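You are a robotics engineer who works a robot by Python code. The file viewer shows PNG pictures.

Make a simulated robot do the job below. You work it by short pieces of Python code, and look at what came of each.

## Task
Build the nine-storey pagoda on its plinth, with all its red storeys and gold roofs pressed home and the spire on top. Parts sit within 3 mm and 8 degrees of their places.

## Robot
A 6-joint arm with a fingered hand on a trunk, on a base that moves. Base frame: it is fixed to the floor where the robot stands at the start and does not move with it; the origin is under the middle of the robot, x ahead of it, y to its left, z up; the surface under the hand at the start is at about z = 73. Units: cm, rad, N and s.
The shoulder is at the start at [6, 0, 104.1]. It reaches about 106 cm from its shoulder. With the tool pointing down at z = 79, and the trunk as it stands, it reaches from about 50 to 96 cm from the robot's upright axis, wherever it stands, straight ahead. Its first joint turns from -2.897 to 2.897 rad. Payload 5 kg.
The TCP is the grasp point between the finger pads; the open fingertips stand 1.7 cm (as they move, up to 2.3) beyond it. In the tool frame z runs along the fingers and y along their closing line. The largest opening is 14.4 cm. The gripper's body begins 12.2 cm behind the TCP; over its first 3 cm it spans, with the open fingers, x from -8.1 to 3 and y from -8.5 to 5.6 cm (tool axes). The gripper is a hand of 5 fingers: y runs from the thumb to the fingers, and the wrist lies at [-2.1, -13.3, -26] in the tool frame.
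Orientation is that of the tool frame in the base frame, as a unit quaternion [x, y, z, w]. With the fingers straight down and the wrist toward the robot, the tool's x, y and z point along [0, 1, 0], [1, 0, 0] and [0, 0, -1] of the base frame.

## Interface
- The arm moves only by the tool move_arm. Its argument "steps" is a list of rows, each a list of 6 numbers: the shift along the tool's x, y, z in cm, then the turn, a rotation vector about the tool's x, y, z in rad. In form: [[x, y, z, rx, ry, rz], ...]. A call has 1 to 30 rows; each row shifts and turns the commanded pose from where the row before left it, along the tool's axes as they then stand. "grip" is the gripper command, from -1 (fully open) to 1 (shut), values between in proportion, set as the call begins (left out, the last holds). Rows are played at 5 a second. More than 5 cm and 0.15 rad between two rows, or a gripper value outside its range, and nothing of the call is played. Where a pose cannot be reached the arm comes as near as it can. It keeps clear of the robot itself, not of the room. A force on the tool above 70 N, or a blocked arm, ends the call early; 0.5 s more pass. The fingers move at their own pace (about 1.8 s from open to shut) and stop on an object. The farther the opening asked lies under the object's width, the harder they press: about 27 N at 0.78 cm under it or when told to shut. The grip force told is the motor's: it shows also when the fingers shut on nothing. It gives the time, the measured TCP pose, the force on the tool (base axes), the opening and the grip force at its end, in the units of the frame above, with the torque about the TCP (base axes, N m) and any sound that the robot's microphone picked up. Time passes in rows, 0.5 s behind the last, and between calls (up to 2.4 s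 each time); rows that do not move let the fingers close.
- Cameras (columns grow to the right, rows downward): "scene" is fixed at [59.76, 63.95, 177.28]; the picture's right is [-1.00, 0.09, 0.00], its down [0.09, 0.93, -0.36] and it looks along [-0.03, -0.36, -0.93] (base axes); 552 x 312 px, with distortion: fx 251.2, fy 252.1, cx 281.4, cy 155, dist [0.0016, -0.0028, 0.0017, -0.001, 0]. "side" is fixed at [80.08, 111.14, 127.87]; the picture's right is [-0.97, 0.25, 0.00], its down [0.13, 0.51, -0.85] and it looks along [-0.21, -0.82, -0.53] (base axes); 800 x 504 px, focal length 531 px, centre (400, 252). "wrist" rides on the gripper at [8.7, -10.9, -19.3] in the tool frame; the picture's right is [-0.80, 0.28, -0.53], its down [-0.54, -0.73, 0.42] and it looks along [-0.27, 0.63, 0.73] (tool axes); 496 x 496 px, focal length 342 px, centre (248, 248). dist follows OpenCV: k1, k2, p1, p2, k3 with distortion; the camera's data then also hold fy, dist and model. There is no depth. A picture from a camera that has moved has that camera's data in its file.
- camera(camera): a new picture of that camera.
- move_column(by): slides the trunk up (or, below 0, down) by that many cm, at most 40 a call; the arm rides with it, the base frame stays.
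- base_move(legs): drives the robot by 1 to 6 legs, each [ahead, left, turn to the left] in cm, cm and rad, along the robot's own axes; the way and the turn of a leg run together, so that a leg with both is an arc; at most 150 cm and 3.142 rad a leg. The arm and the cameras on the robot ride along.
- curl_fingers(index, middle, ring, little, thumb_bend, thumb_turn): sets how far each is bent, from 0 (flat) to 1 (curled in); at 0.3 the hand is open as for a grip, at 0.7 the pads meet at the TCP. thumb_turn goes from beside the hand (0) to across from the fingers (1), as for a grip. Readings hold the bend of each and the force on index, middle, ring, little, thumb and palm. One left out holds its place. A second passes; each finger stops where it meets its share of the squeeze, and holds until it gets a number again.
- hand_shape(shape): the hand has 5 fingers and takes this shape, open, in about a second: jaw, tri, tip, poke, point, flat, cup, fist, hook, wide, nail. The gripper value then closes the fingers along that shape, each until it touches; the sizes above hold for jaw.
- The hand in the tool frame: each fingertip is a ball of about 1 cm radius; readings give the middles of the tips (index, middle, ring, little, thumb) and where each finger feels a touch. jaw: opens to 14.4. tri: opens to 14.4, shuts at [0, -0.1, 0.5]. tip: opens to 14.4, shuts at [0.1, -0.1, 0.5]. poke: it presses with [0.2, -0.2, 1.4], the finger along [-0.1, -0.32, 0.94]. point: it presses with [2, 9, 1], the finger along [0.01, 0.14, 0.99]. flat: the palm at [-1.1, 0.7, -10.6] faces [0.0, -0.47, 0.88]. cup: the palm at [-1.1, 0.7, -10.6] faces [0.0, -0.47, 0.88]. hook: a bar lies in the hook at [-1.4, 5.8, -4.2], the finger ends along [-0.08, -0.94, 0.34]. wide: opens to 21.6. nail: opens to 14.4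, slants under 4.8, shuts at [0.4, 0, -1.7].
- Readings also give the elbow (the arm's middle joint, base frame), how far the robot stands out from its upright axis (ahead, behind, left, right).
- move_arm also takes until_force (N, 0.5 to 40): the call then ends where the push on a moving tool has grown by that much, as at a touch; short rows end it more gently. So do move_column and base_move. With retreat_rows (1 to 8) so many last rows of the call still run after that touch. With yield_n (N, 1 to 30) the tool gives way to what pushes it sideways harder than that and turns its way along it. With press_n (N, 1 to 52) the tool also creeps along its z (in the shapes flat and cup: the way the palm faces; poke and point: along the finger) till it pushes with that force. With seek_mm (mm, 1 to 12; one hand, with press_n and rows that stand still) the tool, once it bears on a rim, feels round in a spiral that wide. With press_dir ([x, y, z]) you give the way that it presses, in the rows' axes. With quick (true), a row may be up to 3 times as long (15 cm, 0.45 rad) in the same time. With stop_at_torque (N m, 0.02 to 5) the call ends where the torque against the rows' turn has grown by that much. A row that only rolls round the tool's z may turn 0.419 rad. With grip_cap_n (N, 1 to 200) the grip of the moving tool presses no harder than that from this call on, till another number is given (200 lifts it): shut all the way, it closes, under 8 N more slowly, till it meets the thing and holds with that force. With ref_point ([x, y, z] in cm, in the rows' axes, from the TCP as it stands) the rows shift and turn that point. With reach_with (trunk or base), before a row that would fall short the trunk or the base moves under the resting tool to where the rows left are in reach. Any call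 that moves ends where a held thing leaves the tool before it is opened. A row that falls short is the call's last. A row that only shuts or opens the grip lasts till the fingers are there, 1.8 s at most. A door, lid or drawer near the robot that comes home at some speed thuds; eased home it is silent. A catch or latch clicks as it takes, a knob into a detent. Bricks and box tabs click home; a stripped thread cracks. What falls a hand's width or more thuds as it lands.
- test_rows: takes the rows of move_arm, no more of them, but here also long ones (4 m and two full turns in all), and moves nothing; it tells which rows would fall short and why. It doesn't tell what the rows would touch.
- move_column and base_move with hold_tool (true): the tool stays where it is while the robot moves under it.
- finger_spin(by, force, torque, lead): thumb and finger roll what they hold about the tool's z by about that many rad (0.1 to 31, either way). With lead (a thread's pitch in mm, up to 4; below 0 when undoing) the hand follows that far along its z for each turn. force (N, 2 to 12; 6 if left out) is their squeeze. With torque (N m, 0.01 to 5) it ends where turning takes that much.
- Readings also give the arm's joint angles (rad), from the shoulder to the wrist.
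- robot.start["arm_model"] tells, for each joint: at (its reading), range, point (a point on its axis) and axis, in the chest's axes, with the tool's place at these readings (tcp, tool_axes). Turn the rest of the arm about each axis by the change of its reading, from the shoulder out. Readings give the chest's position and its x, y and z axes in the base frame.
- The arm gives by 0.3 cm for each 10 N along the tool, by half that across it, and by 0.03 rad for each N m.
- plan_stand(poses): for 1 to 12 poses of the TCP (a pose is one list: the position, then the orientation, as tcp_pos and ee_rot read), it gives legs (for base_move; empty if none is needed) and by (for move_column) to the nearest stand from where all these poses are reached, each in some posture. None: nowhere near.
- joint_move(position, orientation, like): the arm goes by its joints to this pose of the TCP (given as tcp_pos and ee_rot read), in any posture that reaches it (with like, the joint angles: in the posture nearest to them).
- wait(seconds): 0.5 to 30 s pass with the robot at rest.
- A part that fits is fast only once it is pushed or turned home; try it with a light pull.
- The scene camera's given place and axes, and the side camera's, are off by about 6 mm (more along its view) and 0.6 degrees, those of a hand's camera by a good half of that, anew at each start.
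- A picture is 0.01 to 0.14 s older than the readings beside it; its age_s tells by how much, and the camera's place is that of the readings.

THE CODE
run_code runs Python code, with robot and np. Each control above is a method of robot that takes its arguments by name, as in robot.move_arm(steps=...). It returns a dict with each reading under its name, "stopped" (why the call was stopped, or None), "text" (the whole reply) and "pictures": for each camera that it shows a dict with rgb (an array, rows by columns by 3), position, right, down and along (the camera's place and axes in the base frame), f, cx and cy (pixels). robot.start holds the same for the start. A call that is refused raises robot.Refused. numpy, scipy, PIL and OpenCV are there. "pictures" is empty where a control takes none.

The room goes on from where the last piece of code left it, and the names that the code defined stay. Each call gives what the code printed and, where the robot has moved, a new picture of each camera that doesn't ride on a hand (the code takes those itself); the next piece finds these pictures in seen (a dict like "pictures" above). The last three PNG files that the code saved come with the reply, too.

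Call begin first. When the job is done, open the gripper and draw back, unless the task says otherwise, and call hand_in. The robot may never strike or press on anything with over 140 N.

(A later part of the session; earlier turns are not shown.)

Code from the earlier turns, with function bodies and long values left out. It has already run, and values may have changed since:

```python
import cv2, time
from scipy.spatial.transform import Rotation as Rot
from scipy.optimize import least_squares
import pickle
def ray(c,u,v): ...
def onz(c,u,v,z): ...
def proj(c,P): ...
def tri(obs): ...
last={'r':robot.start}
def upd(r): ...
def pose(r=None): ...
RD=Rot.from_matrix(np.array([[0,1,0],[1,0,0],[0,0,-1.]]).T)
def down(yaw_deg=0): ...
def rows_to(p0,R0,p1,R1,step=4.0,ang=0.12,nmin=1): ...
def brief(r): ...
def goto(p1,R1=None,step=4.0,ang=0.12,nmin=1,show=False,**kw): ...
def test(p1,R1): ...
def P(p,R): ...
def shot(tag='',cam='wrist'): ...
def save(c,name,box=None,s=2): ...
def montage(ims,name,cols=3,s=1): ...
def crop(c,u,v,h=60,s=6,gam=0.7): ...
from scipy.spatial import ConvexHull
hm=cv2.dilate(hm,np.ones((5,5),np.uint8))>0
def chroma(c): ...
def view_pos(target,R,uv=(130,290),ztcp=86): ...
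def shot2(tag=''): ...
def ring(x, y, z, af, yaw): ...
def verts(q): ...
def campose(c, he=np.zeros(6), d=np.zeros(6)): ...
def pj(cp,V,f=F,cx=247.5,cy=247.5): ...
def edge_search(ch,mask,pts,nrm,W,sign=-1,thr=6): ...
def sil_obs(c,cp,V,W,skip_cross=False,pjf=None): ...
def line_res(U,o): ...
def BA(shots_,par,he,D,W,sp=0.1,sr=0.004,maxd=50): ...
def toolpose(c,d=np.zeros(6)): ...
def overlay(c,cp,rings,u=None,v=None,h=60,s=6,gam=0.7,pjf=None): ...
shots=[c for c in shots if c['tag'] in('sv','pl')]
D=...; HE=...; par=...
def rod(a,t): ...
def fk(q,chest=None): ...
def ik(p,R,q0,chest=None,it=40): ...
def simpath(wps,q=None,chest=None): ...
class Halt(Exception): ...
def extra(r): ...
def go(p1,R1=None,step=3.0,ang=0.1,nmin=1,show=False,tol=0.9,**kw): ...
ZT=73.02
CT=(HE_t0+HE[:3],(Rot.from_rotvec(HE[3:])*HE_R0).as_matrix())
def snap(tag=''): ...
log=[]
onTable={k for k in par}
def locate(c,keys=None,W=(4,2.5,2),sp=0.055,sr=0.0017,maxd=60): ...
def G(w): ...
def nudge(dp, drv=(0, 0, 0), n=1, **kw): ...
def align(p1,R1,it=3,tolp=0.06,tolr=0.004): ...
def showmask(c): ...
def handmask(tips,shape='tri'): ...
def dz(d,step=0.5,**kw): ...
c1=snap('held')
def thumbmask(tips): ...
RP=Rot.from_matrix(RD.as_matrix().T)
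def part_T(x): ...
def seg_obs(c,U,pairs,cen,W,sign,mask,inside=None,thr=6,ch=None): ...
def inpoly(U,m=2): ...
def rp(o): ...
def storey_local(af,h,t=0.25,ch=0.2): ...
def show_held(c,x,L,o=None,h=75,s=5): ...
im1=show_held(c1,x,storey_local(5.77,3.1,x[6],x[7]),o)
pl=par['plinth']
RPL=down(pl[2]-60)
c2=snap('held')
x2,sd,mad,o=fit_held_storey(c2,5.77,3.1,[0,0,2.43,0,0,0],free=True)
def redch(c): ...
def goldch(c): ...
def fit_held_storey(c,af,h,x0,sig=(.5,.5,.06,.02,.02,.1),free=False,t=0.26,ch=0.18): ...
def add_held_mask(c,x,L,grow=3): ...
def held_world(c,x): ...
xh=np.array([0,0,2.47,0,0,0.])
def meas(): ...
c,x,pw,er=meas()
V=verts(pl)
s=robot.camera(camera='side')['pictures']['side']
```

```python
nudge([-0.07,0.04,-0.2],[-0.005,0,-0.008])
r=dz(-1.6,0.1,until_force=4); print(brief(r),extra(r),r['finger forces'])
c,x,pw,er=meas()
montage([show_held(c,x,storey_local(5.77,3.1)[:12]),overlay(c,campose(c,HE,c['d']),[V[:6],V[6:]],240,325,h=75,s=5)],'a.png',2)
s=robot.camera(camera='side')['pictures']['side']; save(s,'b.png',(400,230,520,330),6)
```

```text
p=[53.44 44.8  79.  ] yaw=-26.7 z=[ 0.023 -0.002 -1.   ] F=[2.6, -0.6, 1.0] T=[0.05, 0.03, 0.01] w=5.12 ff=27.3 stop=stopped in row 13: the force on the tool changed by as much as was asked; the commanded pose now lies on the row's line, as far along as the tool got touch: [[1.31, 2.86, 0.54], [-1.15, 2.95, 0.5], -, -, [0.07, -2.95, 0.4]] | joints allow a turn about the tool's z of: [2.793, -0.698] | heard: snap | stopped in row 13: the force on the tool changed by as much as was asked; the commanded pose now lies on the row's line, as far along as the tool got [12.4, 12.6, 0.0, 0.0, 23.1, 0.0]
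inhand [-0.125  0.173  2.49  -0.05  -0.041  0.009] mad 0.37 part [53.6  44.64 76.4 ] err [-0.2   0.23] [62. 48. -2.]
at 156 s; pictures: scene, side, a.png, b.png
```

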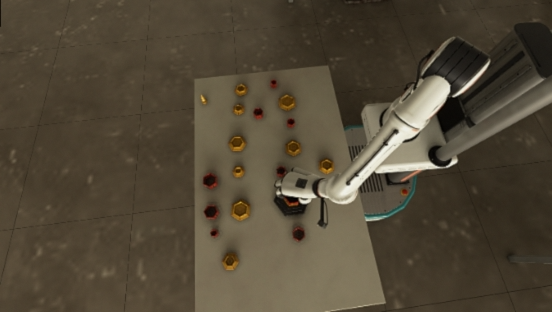

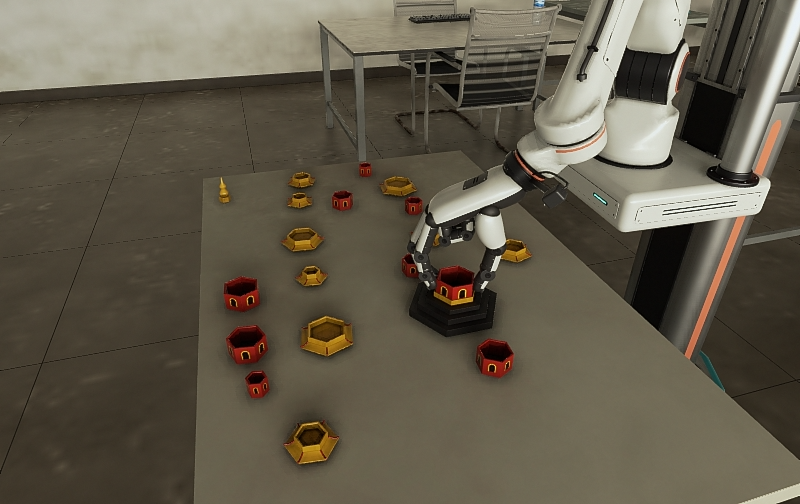

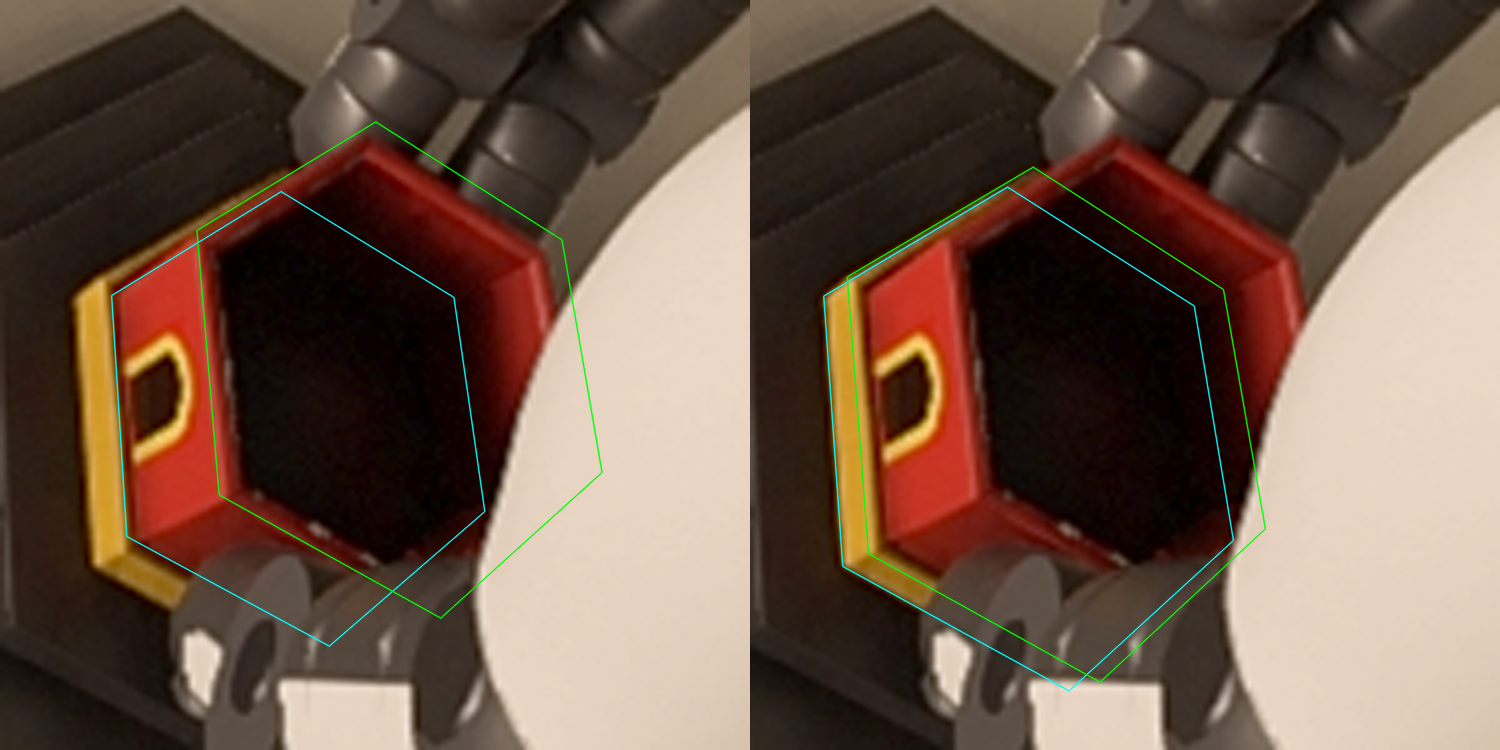

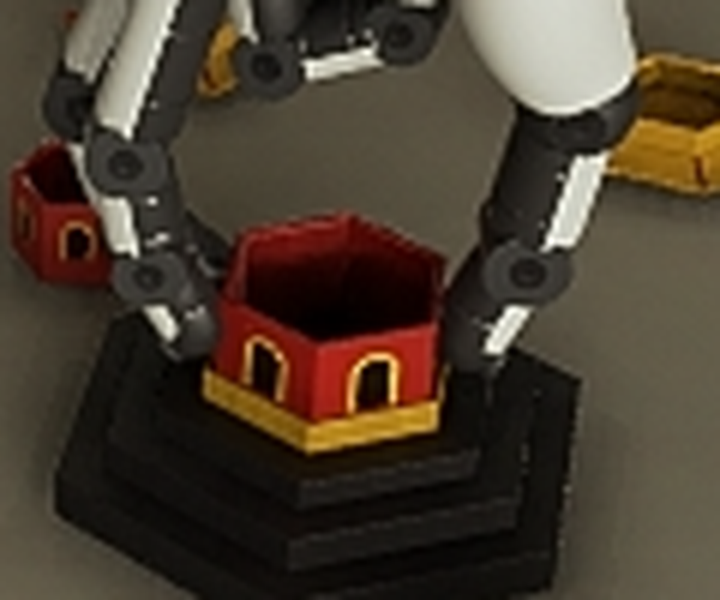

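```python
def ex(r):
    return ' | '.join(l for l in extra(r).split(' | ') if not l.startswith(('joints allow','stopped in')))
def br(r):
    p,R=pose(r); return f"p={p.round(2)} F={r.get('mean force',r['force'])} T={r['torque']} w={r['width']} ff={r['finger forces']} {'STOP:'+r['stopped'][:60] if r['stopped'] else ''} {ex(r)}"
r=upd(robot.move_arm(steps=[[0]*6]*12,press_n=15)); print(br(r))
for i in range(8):
    r=upd(robot.move_arm(steps=[[0,0,-0.12,0,0,0],[0]*6,[0]*6,[0]*6])); print(br(r)[:130])
    if r.get('mean force',r['force'])[2]<-3: break
```

```text
p=[53.44 44.91 78.82] F=[-0.51, -2.25, 14.23] T=[-0.01, 0.13, -0.05] w=5.18 ff=[12.5, 13.6, 0.0, 0.0, 25.7, 0.0]  touch: [[1.15, 2.89, 0.51], [-1.23, 2.86, 0.54], -, -, [-0.01, -2.82, 0.38]]
p=[53.44 44.89 78.83] F=[-0.51, -0.41, 12.32] T=[0.04, 0.06, -0.02] w=5.17 ff=[12.5, 13.1, 0.0, 0.1, 25.8, 0.0]  touch: [[1.17, 2.
p=[53.44 44.9  78.83] F=[-0.19, -1.6, 11.28] T=[-0.01, 0.04, -0.08] w=5.17 ff=[12.6, 13.3, 0.0, 0.1, 25.4, 0.0]  touch: [[1.27, 2.
p=[53.44 44.89 78.84] F=[0.12, 0.0, 8.69] T=[-0.01, 0.06, -0.01] w=5.17 ff=[12.4, 12.9, 0.1, 0.0, 25.1, 0.1]  touch: [[1.2, 2.93, 
p=[53.44 44.9  78.85] F=[0.49, -0.88, 6.54] T=[0.01, 0.05, 0.02] w=5.17 ff=[12.5, 13.2, 0.0, 0.0, 24.7, 0.0]  touch: [[1.16, 2.85,
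p=[53.42 44.87 78.87] F=[1.34, 1.42, 2.29] T=[0.03, 0.04, 0.06] w=5.15 ff=[12.5, 12.5, 0.1, 0.0, 24.3, 0.0]  touch: [[1.21, 2.82, 
p=[53.42 44.84 78.78] F=[2.38, 1.3, 0.12] T=[0.01, 0.01, 0.02] w=5.13 ff=[12.8, 12.6, 0.0, 0.0, 23.7, 0.1]  touch: [[1.19, 2.97, 0
p=[53.41 44.84 78.79] F=[2.28, 0.88, -1.99] T=[-0.01, 0.02, 0.06] w=5.13 ff=[12.5, 12.5, 0.1, 0.0, 23.1, 0.0]  touch: [[1.2, 2.88,
p=[53.4  44.83 78.81] F=[3.1, 1.59, -4.24] T=[-0.03, 0.0, 0.04] w=5.13 ff=[12.5, 12.3, 0.0, 0.0, 22.6, 0.0]  touch: [[1.21, 2.89,
at 166 s; pictures: scene, side
```

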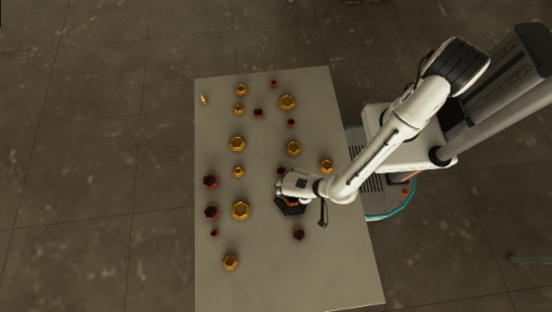

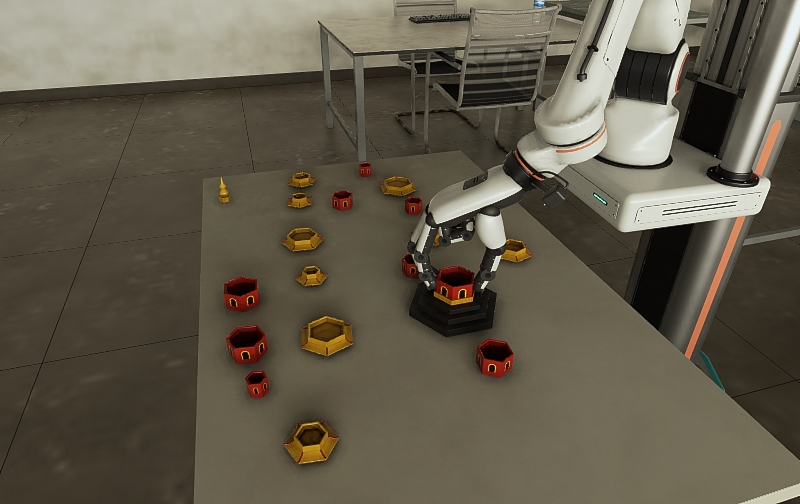

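```python
dz(-0.2)
r=upd(robot.move_arm(steps=[[0]*6],grip=G(8))); print(br(r))
dz(7,1.5)
def fit_top(cs,af,z,yaw,xy,colour,hlow=None,show=None):
    # fit the top ring (far silhouette edges + verticals) of the top storey jointly over views
    pass
cs=[]
for p_,yw in [([50,40,86],-27),([46,42,84],-40)]:
    go(p_,down(yw)); c=snap('tw'); locate(c); cs.append(c)
ims=[]
for c in cs:
    ims.append(overlay(c,campose(c,HE,c['d']),[ring(pl[0],pl[1],76.3+3.1,5.77,pl[2]),ring(pl[0],pl[1],77.08,6.41,pl[2])],h=64,s=6))
montage(ims,'a.png',2)
q=par['rB']; Rg=down(q[2]-120)
print(simpath([([55,20,88],down(-45)),([q[0],q[1],88],Rg),([q[0],q[1],75.3],Rg)]))
go([55,20,88],down(-45)); go([q[0],q[1],88],Rg); go([q[0],q[1],78.5],Rg,show=True)
c,pt,Rt=align([q[0],q[1],78.5],Rg,it=2,tolp=0.08,tolr=0.006)
save(overlay(showmask(c),campose(c,HE,c['d']),[ring(q[0],q[1],73.48,q[3],q[2]),ring(q[0],q[1],75.05,6.0,q[2])],240,325,h=100,s=4),'b.png',s=1)
```

```text
p=[53.44 44.81 78.91] F=[1.04, 0.4, 0.29] T=[0.0, -0.03, 0.01] w=7.91 ff=[0.0, 0.0, 0.1, 0.0, 0.0, 0.0]  
{'q': array([ 0.3 ,  0.36,  0.  ,  2.3 , -1.73,  0.5 ,  2.14]), 'marg': np.float64(0.26), 'sing': np.float64(0.5), 'err': np.float64(0.0)}
p=[51.09 -2.26 78.23] yaw=-61.5 z=[ 0.003 -0.003 -1.   ] F=[-0.1, 0.4, -0.1] T=[0.01, 0.03, 0.02] w=7.96 ff=0.1 stop=None joints allow a turn about the tool's z of: [3.142, -0.349]
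  err [ 0.02 -0.23  0.24] [ 4.  1. -1.] fk-true [ 0.06 -0.15  0.09]
  err [-0.08  0.04 -0.06] [-4.  1. -2.] fk-true [ 0.06 -0.17  0.03]
  err [-0.    0.07 -0.02] [ 6.  1. -1.] fk-true [-0.01 -0.15 -0.03]
at 180 s; pictures: scene, side, a.png, b.png
```

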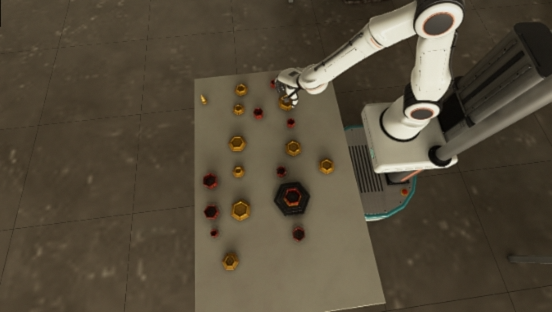

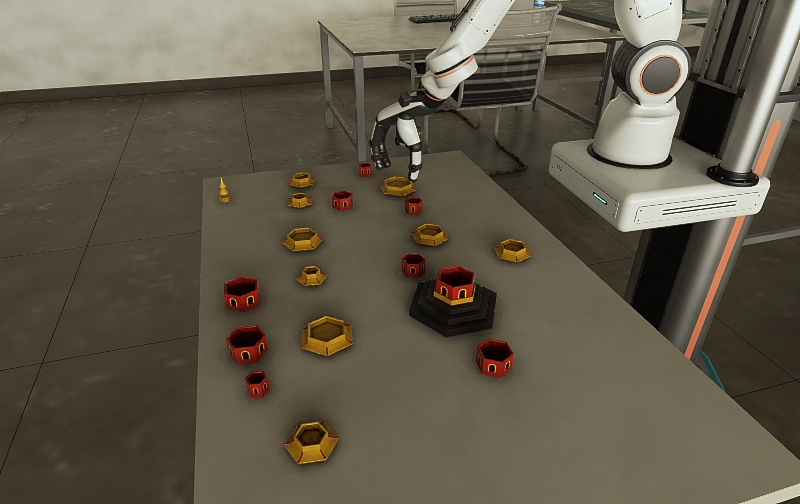

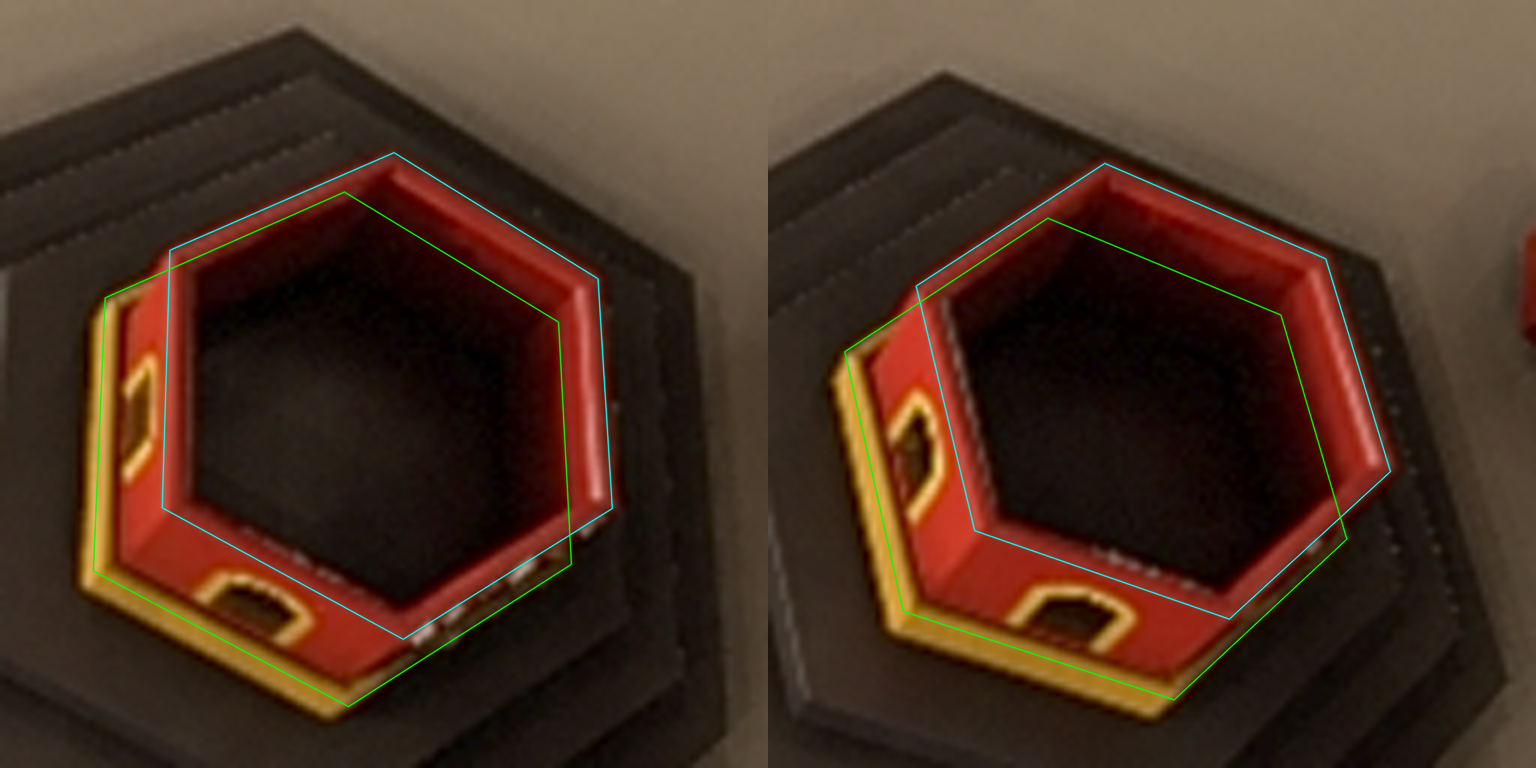

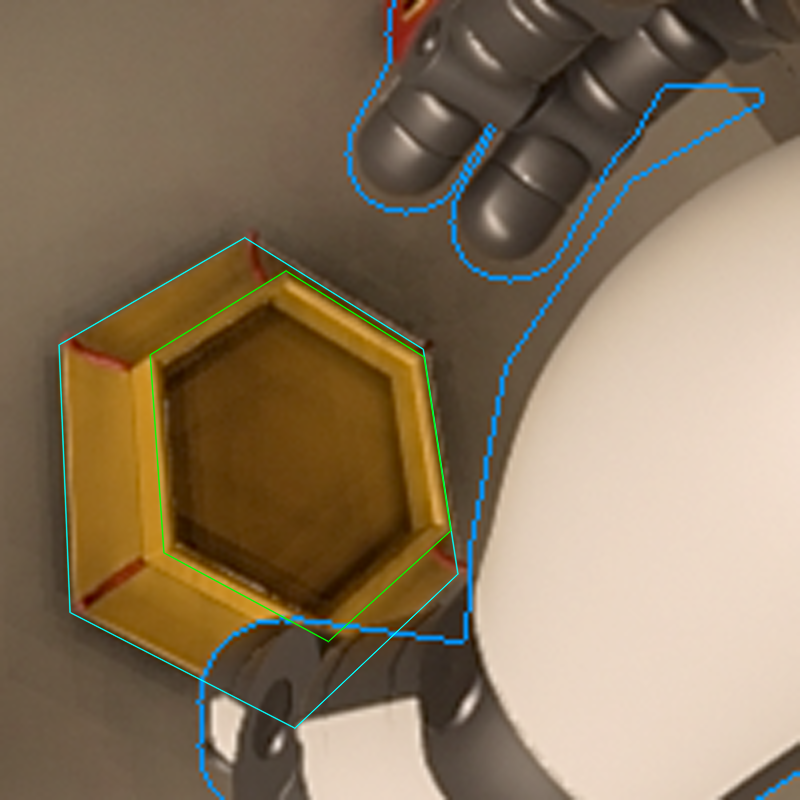

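```python
r=upd(robot.move_arm(steps=[[0]*6],grip=G(6.6))); print(br(r),r['fingertips'])
dz(75.9-pt[2],0.5)
c,pt,Rt=align([q[0],q[1],75.9],Rg,it=1,tolp=0.08,tolr=0.008)
r=dz(-1.0,0.07,until_force=2.5); print(br(r))
r=upd(robot.wait(seconds=0.5)); print(br(r))
c=snap('touch'); print(toolpose(c,locate(c))[0])
save(overlay(c,campose(c,HE,c['d']),[ring(q[0],q[1],73.48,q[3],q[2]),ring(q[0],q[1],75.05,6.0,q[2])],240,325,h=100,s=4),'b.png',s=1)
```

```text
p=[51.08 -2.56 78.61] F=[0.06, 0.06, -0.34] T=[0.02, 0.04, -0.01] w=6.21 ff=[0.0, 0.1, 0.1, 0.0, 0.0, 0.0]   [[1.29, 4.18, 0.57], [-1.26, 4.18, 0.48], [-3.49, -1.06, -7.91], [-5.13, -1.26, -8.77], [0.01, -4.31, 0.51]]
  err [ 0.09 -0.02  0.12] [ 4.  1. -1.] fk-true [ 0.06 -0.11  0.  ]
  err [ 0.06 -0.06  0.08] [-2.  1.  4.] fk-true [ 0.14 -0.2   0.21]
p=[51.11 -2.43 75.37] F=[0.0, -0.6, 0.5] T=[-0.02, 0.02, -0.02] w=6.5 ff=[0.0, 0.0, 0.0, 0.1, 0.0, 0.0] STOP:stopped in row 11: the force on the tool changed by as much  
p=[51.12 -2.45 75.39] F=[0.34, 0.12, 0.23] T=[0.0, 0.03, 0.03] w=6.5 ff=[0.0, 0.1, 0.0, 0.0, 0.0, 0.0]  
[51.09914798 -2.40093925 75.38087196]
at 187 s; pictures: scene, side, b.png
```

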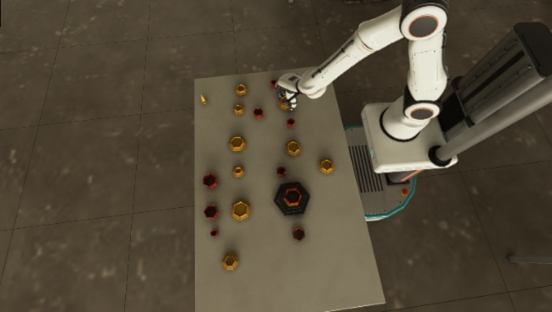

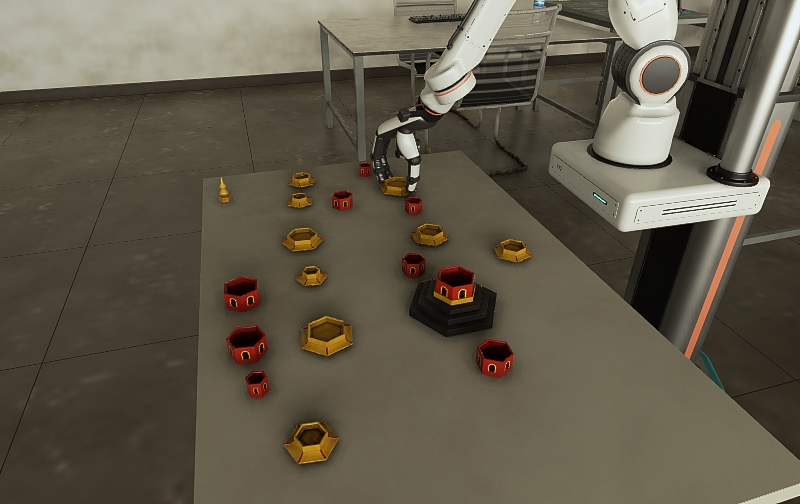

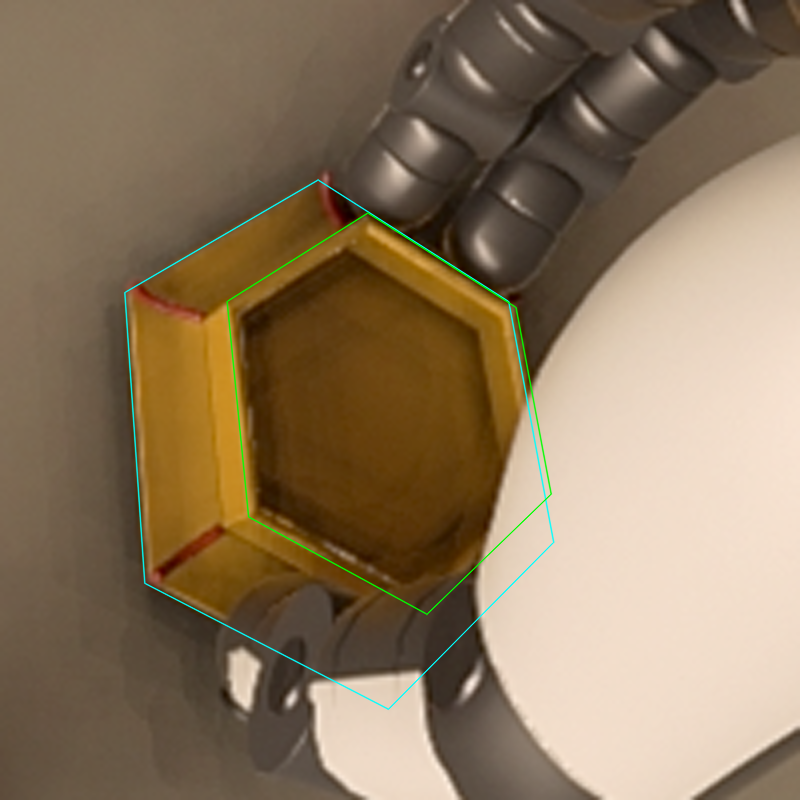

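```python
r=upd(robot.move_arm(steps=[[0]*6]*3,grip=1,grip_cap_n=12)); print(br(r),r['finger_force'],r['fingertips'])
c0=snap('grip'); print(toolpose(c0,locate(c0,onTable-{'rB'}))[0])
r=dz(0.8,0.2); print(br(r),r['finger_force'])
c1=snap('held'); print(toolpose(c1,locate(c1,onTable-{'rB'}))[0])
montage([overlay(c0,campose(c0,HE,c0['d']),[ring(q[0],q[1],73.48,q[3],q[2]),ring(q[0],q[1],75.05,6.0,q[2])],240,325,h=80,s=5),crop(c1,240,325,80,5)],'a.png',2)
```

```text
p=[51.09 -2.44 75.34] F=[0.06, 0.13, 0.39] T=[-0.05, 0.01, 0.03] w=5.7 ff=[4.8, 6.9, 0.0, 0.0, 12.0, 0.0]  touch: [[1.69, 3.58, 1.63], [-0.54, 3.78, 1.73], -, -, [0.03, -3.39, 0.5]] 11.8 [[1.22, 3.64, 0.55], [-1.27, 3.98, 0.61], [-3.5, -0.98, -8.48], [-5.18, -1.07, -9.41], [0.0, -4.15, 0.37]]
[51.0690724  -2.39204675 75.31499613]
p=[51.28 -2.41 76.14] F=[-0.2, -0.1, -0.8] T=[-0.02, 0.02, -0.01] w=5.62 ff=[5.5, 6.8, 0.0, 0.0, 11.7, 0.0]  touch: [[1.76, 3.62, 1.57], [-0.61, 3.82, 1.75], -, -, [-0.02, -3.31, 0.53]] 12.2
[51.13516349 -2.39018842 76.12997101]
at 189 s; pictures: scene, side, a.png
```

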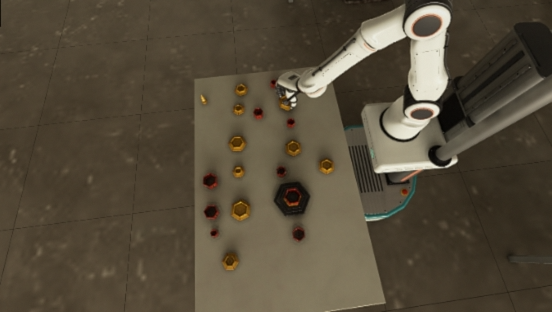

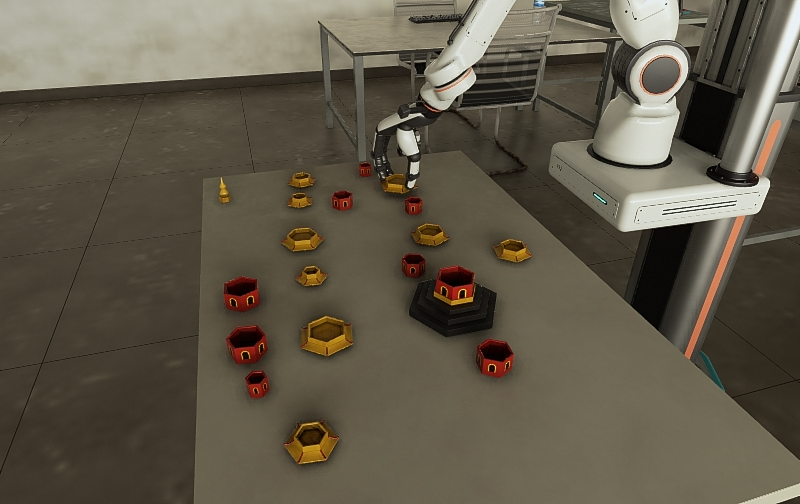

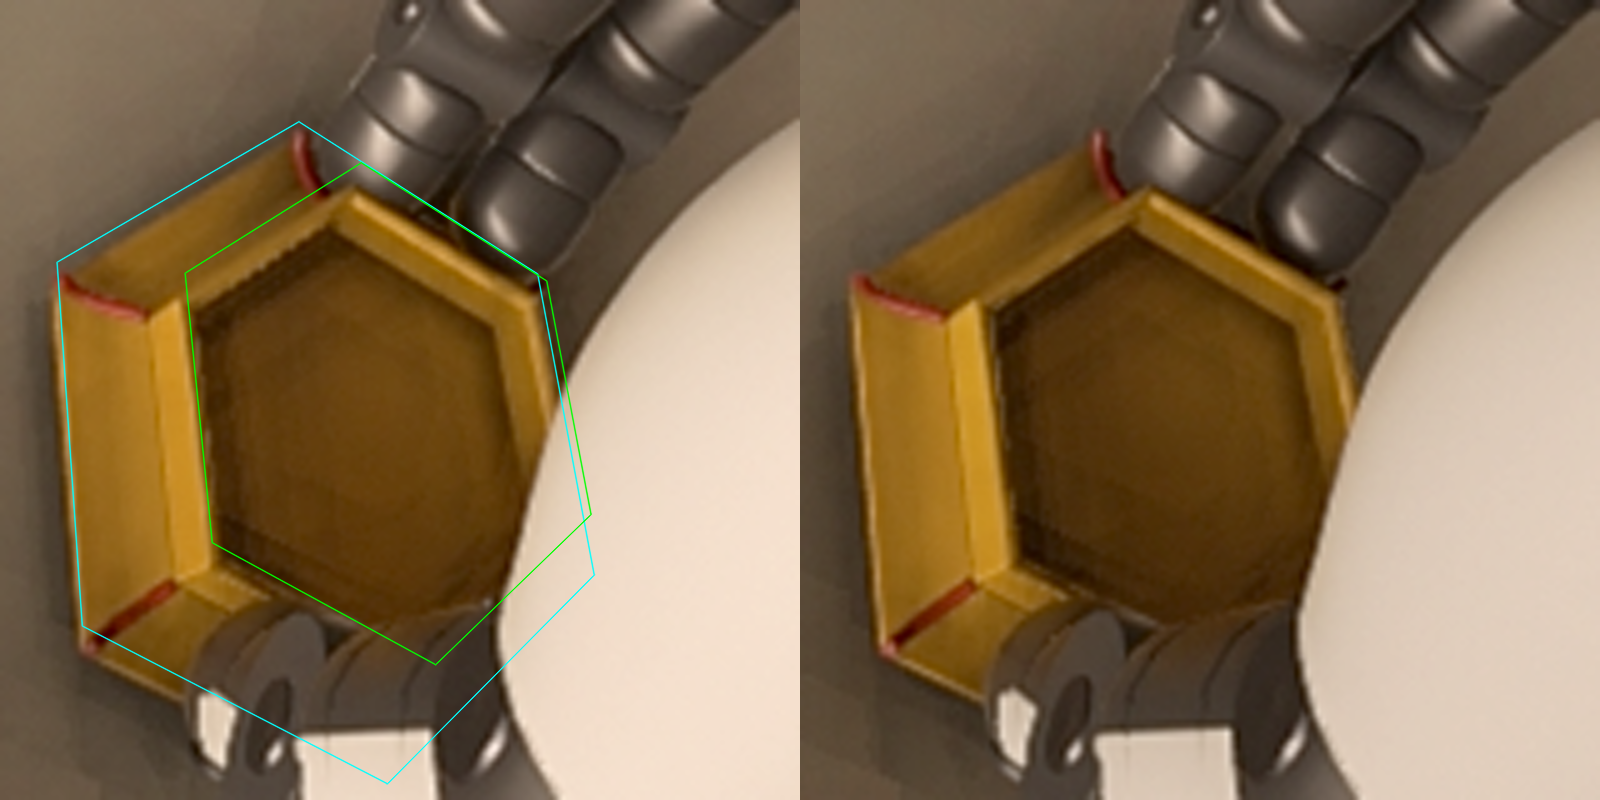

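```python
ROOF={'rB':5.8,'rA':5.4,'rC':5.0,'rD':4.6,'rE':4.2,'rG':3.8,'rF':3.4,'rI':3.0,'rH':2.6}
RM=np.array([2.41,0.42,0.62, -0.3,1.25, 0.0,2.02, 0.2,2.02])  # eave daf,z0,z1 ; floor ring daf,z ; near lip daf,z ; collar outer daf,z
def roof_local(a,m=None):
    m=RM if m is None else m
    return np.r_[ring(0,0,m[1],a+m[0],0),ring(0,0,m[2],a+m[0],0),ring(0,0,m[4],a+m[3],0),ring(0,0,m[6],a+m[5],0),ring(0,0,m[8],a+m[7],0)]
def lum(c):
    if 'lum' not in c: im=c['rgb'].astype(float); c['lum']=im[...,0]*0.5+im[...,1]*0.7
    return c['lum']
def roof_obs(c,U,W,mask,inner=True):
    idx=np.r_[0:12,24:30]; hv=idx[ConvexHull(U[idx]).vertices]
    prs=[(a,b) for a,b in zip(hv,np.roll(hv,-1)) if a//6==b//6]
    o=seg_obs(c,U,prs,U[:12].mean(0),W,-1,mask,ch=goldch(c),thr=4)
    if inner:
        w=min(W,2.5)
        o+=seg_obs(c,U,rp(12),U[12:18].mean(0),w,1,mask,inpoly(U[18:24],2.5),ch=lum(c),thr=7)
        o+=seg_obs(c,U,rp(18),U[18:24].mean(0),w,1,mask,inpoly(U[12:18],0.5),ch=lum(c),thr=7)
    return o
def table_T(q): return np.array([q[0],q[1],ZT]),Rot.from_euler('z',q[2],degrees=True)
for it in range(3):
    ob=[]
    for i,c in enumerate(shots):
        cp=campose(c,HE,D[i])
        for k,a in ROOF.items():
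            if k not in par: continue
            p,R=table_T(par[k])
            if np.linalg.norm(cp[0]-p)>45: continue
            U=pj(cp,p+R.apply(roof_local(a)))
            if ((p-cp[0])@cp[1])[2]<10 or U.min()<0 or U.max()>495: continue
            o=roof_obs(c,U,2.5,hm)
            if len(o)>20: ob.append((cp,k,np.array(o)))
    ks=[k for k in ROOF if k in par]
    def res(x):
        out=[]
        for cp,k,o in ob:
            j=9+3*ks.index(k); p,R=table_T(x[j:j+3]); out.append(line_res(pj(cp,p+R.apply(roof_local(ROOF[k],x[:9]))),o))
        return np.concatenate(out)
    s=least_squares(res,np.r_[RM,np.concatenate([par[k][:3] for k in ks])],loss='cauchy',f_scale=0.4); RM=s.x[:9]
    for j,k in enumerate(ks): par[k][:3]=s.x[9+3*j:12+3*j]
    print(RM.round(3),len(ob),np.median(abs(s.fun)),np.bincount(np.concatenate([o[:,0] for _,_,o in ob]).astype(int)//6))
for k in ks: print(k,par[k][:3].round(2))
def fit_held_roof(c,a,x0,sig=(.5,.5,.12,.05,.05,.1),Ws=(6,4,2.5,2)):
    mask=thumbmask(c['tips']); x0=np.array(x0[:6],float); x=x0.copy(); sg=np.array(sig); L=roof_local(a)
    def U_(x):
        p,R=part_T(x); return pj(CT,p+R.apply(L))
    for W in Ws:
        o=np.array(roof_obs(c,U_(x),W,mask,W<5))
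        def res(x):
            r=line_res(U_(x),o)/0.5; k=max(1,W/2.5); r=np.sign(r)*k*np.sqrt(np.log1p((r/k)**2))*0.6
            return np.r_[r,(x-x0)/sg]
        s=least_squares(res,x,x_scale=sg); x=s.x
    sd=np.sqrt(np.diag(np.linalg.inv(s.jac.T@s.jac)))
    return x,sd,np.median(abs(line_res(U_(x),o))),o
ims=[]
for c in (log[-3],c0,c1):
    x,sd,mad,o=fit_held_roof(c,5.8,[0,-0.2,2.33,0,0,0]); print(c['tag'],x.round(3),sd.round(3),mad,len(o)); ims.append(show_held(c,x,roof_local(5.8),o,h=80,s=5))
montage(ims[::2],'a.png',2)
```

```text
Traceback (most recent call last):
  File "code29", line 23, in <module>
    cp=campose(c,HE,D[i])
                    ~^^^
IndexError: index 38 is out of bounds for axis 0 with size 38
at 189 s; pictures: none, as the robot has not moved
```

```python
shots=shots[:38]
for it in range(3):
    ob=[]
    for i,c in enumerate(shots):
        cp=campose(c,HE,D[i])
        for k,a in ROOF.items():
            if k not in par: continue
            p,R=table_T(par[k])
            if np.linalg.norm(cp[0]-p)>45: continue
            U=pj(cp,p+R.apply(roof_local(a)))
            if ((p-cp[0])@cp[1])[2]<10 or U.min()<0 or U.max()>495: continue
            o=roof_obs(c,U,2.5,hm)
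            if len(o)>20: ob.append((cp,k,np.array(o)))
    ks=[k for k in ROOF if k in par]
    def res(x):
        out=[]
        for cp,k,o in ob:
            j=9+3*ks.index(k); p,R=table_T(x[j:j+3]); out.append(line_res(pj(cp,p+R.apply(roof_local(ROOF[k],x[:9]))),o))
        return np.concatenate(out)
    s=least_squares(res,np.r_[RM,np.concatenate([par[k][:3] for k in ks])],loss='cauchy',f_scale=0.4); RM=s.x[:9]
    for j,k in enumerate(ks): par[k][:3]=s.x[9+3*j:12+3*j]
    print(RM.round(3),len(ob),np.median(abs(s.fun)),np.bincount(np.concatenate([o[:,0] for _,_,o in ob]).astype(int)//6))
for k in ks: print(k,par[k][:3].round(2))
def fit_held_roof(c,a,x0,sig=(.5,.5,.12,.05,.05,.1),Ws=(6,4,2.5,2)):
    mask=thumbmask(c['tips']); x0=np.array(x0[:6],float); x=x0.copy(); sg=np.array(sig); L=roof_local(a)
    def U_(x):
        p,R=part_T(x); return pj(CT,p+R.apply(L))
    for W in Ws:
        o=np.array(roof_obs(c,U_(x),W,mask,W<5))
        def res(x):
            r=line_res(U_(x),o)/0.5; k=max(1,W/2.5); r=np.sign(r)*k*np.sqrt(np.log1p((r/k)**2))*0.6
            return np.r_[r,(x-x0)/sg]
        s=least_squares(res,x,x_scale=sg); x=s.x
    sd=np.sqrt(np.diag(np.linalg.inv(s.jac.T@s.jac)))
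    return x,sd,np.median(abs(line_res(U_(x),o))),o
ims=[]
for c in (log[-3],c0,c1):
    x,sd,mad,o=fit_held_roof(c,5.8,[0,-0.2,2.33,0,0,0]); print(c['tag'],x.round(3),sd.round(3),mad,len(o)); ims.append(show_held(c,x,roof_local(5.8),o,h=80,s=5))
montage(ims[::2],'a.png',2)
```

```text
[ 2.384  0.547  0.512 -0.392  1.856  0.094  2.178  0.047  2.066] 38 0.23705680369252147 [1576 1538  521  440  111]
[  2.382   0.525   0.559  -0.374   1.862 240.643  81.37    0.027   2.083] 38 0.227510481932947 [1493 1572  951   12  128]
Traceback (most recent call last):
  File "code30", line 21, in <module>
    s=least_squares(res,np.r_[RM,np.concatenate([par[k][:3] for k in ks])],loss='cauchy',f_scale=0.4); RM=s.x[:9]
  File "code30", line 20, in res
    return np.concatenate(out)
           ~~~~~~~~~~~~~~^^^^^
ValueError: need at least one array to concatenate
at 189 s; pictures: none, as the robot has not moved
```

```python
_,par_saved,_,_=pickle.load(open('calib.pkl','rb'))
for k in ks: par[k]=par_saved[k].copy()
RM0=np.array([2.39,0.50,0.6,-0.37,1.85,-0.1,2.05,0.1,2.05]); RM=RM0.copy()
def roof_obs(c,U,W,mask,inner=True):
    idx=np.r_[0:12,24:30]; hv=idx[ConvexHull(U[idx]).vertices]
    prs=[(a,b) for a,b in zip(hv,np.roll(hv,-1)) if a//6==b//6]
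    o=seg_obs(c,U,prs,U[:12].mean(0),W,-1,mask,ch=goldch(c),thr=4)
    if inner:
        w=min(W,2.5); sh=U[24:30].mean(0)-U[0:6].mean(0); cen=U[12:18].mean(0)
        for i in range(6):
            a,b=i,(i+1)%6; t=U[12+b]-U[12+a]; nr=np.array([t[1],-t[0]])/np.linalg.norm(t); nr*=np.sign(nr@(U[12+a]-cen))
            off=12 if nr@sh>-4 else 18
            o+=seg_obs(c,U,[(off+a,off+b)],cen,w,1,mask,ch=lum(c),thr=7)
    return o
for it in range(3):
    ob=[]
    for i,c in enumerate(shots):
        cp=campose(c,HE,D[i])
        for k,a in ROOF.items():
            if k not in par: continue
            p,R=table_T(par[k])
            if np.linalg.norm(cp[0]-p)>45: continue
            U=pj(cp,p+R.apply(roof_local(a)))
            if ((p-cp[0])@cp[1])[2]<10 or U.min()<0 or U.max()>495: continue
            o=roof_obs(c,U,2,hm)
            if len(o)>20: ob.append((cp,k,np.array(o)))
    def res(x):
        out=[(x[:9]-RM0)/0.05]
        for cp,k,o in ob:
            j=9+3*ks.index(k); p,R=table_T(x[j:j+3]); r=line_res(pj(cp,p+R.apply(roof_local(ROOF[k],x[:9]))),o)/0.5
            out.append(np.sign(r)*np.sqrt(np.log1p(r**2))*0.6)
        return np.concatenate(out)
    s=least_squares(res,np.r_[RM,np.concatenate([par[k][:3] for k in ks])]); RM=s.x[:9]
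    for j,k in enumerate(ks): par[k][:3]=s.x[9+3*j:12+3*j]
    print(RM.round(3),len(ob),np.median(abs(s.fun)),np.bincount(np.concatenate([o[:,0] for _,_,o in ob]).astype(int)//6))
for k in ks: print(k,par[k][:3].round(2))
def fit_held_roof(c,a,x0,sig=(.5,.5,.12,.05,.05,.1),Ws=(6,4,2.5,2)):
    mask=thumbmask(c['tips']); x0=np.array(x0[:6],float); x=x0.copy(); sg=np.array(sig); L=roof_local(a)
    def U_(x):
        p,R=part_T(x); return pj(CT,p+R.apply(L))
    for W in Ws:
        o=np.array(roof_obs(c,U_(x),W,mask,W<5))
        def res(x):
            r=line_res(U_(x),o)/0.5; k=max(1,W/2.5); r=np.sign(r)*k*np.sqrt(np.log1p((r/k)**2))*0.6
            return np.r_[r,(x-x0)/sg]
        s=least_squares(res,x,x_scale=sg); x=s.x
    sd=np.sqrt(np.diag(np.linalg.inv(s.jac.T@s.jac)))
    return x,sd,np.median(abs(line_res(U_(x),o))),o
ims=[]
for c in (log[-3],c0,c1):
    x,sd,mad,o=fit_held_roof(c,5.8,[0,-0.2,2.33,0,0,0]); print(c['tag'],x.round(3),sd.round(3),mad,len(o)); ims.append(show_held(c,x,roof_local(5.8),o,h=80,s=5))
montage(ims[::2],'a.png',2)
```

```text
[ 2.382  0.54   0.514 -0.4    1.89   0.01   2.11   0.094  2.045] 38 0.29801533991510654 [1573 1553  868  729  108]
[ 2.387  0.505  0.549 -0.404  1.894  0.023  2.117  0.092  2.045] 38 0.2894982265745539 [1487 1575  886  689  135]
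[ 2.382  0.539  0.516 -0.405  1.896  0.025  2.119  0.092  2.045] 38 0.28870296007453977 [1575 1492  882  689  135]
rB [51.08 -2.38 58.54]
rA [75.1  47.57 52.7 ]
rC [75.83 17.42 25.54]
rD [50.53 21.83 59.93]
rG [ 73.23 -11.64  42.76]
rF [79.64 66.75 24.95]
rI [74.78 -0.45 53.78]
rH [75.57 30.85 26.6 ]
touch [ 0.025 -0.131  2.29   0.017 -0.01  -0.002] [0.02  0.038 0.065 0.007 0.008 0.006] 0.2465837303259324 166
grip [-0.003 -0.393  2.325  0.025 -0.007 -0.014] [0.021 0.041 0.074 0.007 0.008 0.006] 0.2252773104365673 158
held [-0.01  -0.4    2.305  0.024 -0.023 -0.016] [0.02  0.039 0.072 0.007 0.008 0.006] 0.2052363664857213 160
at 189 s; pictures: a.png
```

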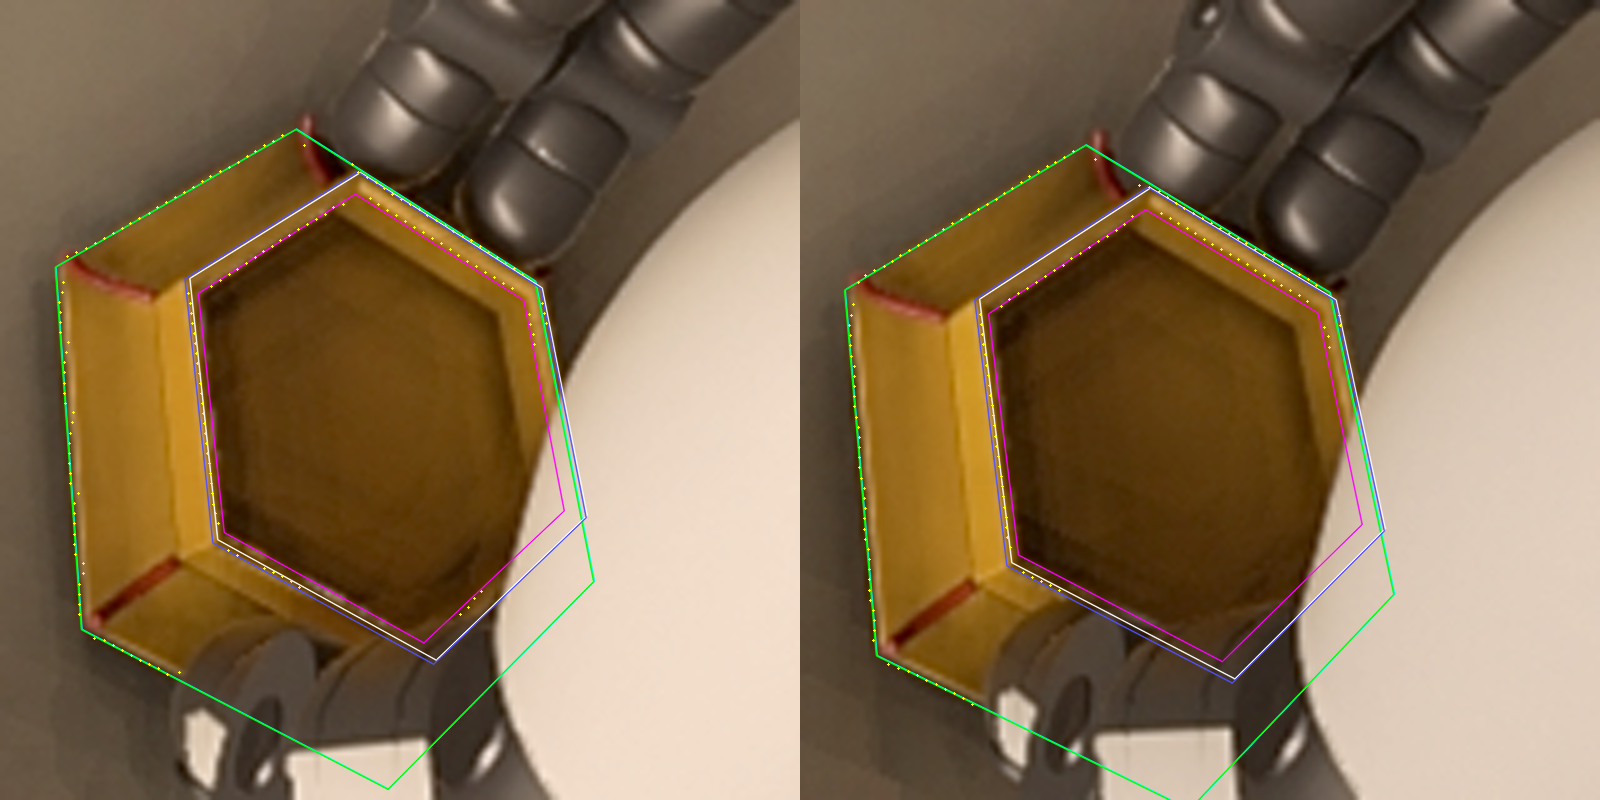

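```python
c=log[-4]; pt,Rt=toolpose(c,c['d']); p,R=table_T([q[0],q[1],q[2]-120]); xe=np.r_[Rt.inv().apply(p-pt),(Rt.inv()*R*RP.inv()).as_rotvec()]
print(c['tag'],'expected',xe.round(3),'fit',fit_held_roof(c,5.8,xe)[0].round(3))
for i in range(3):
    r=upd(robot.move_arm(steps=[[1,0,0,0,0,0],[-1,0,0,0,0,0],[0,1,0,0,0,0],[0,-1,0,0,0,0]]*2+[[0]*6]*6)); print(br(r))
    c=snap('held'); x,sd,mad,o=fit_held_roof(c,5.8,[0,-0.4,2.31,0,0,0]); print(x.round(3),mad.round(2))
save(show_held(c,x,roof_local(5.8),o,h=80,s=5),'a.png',s=1)
```

```text
al expected [ 0.019  0.092  2.799 -0.002 -0.002 -0.006] fit [ 0.045 -0.006  2.766  0.022 -0.008  0.   ]
p=[51.26 -2.56 76.31] F=[-0.16, 0.21, -0.85] T=[-0.01, 0.01, 0.02] w=5.68 ff=[6.2, 6.8, 0.0, 0.0, 12.1, 0.0]  touch: [[1.76, 3.62, 1.68], [-0.69, 3.8, 1.73], -, -, [0.14, -3.31, 0.45]]
[ 0.009 -0.396  2.284  0.024 -0.026  0.001] 0.19
p=[51.21 -2.52 76.28] F=[0.01, 0.32, -0.64] T=[0.0, 0.01, 0.0] w=5.67 ff=[5.7, 6.8, 0.0, 0.0, 11.7, 0.1]  touch: [[1.79, 3.61, 1.66], [-0.7, 3.72, 1.63], -, -, [0.05, -3.28, 0.48]]
[ 0.007 -0.406  2.278  0.021 -0.024 -0.007] 0.2
p=[51.29 -2.55 76.32] F=[-0.2, -0.01, -0.6] T=[-0.02, -0.05, 0.01] w=5.65 ff=[5.7, 6.8, 0.0, 0.1, 11.7, 0.1]  touch: [[1.75, 3.65, 1.59], [-0.68, 3.63, 1.69], -, -, [-0.02, -3.36, 0.44]]
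[ 0.001 -0.407  2.277  0.022 -0.026 -0.006] 0.23
at 198 s; pictures: scene, side, a.png
```

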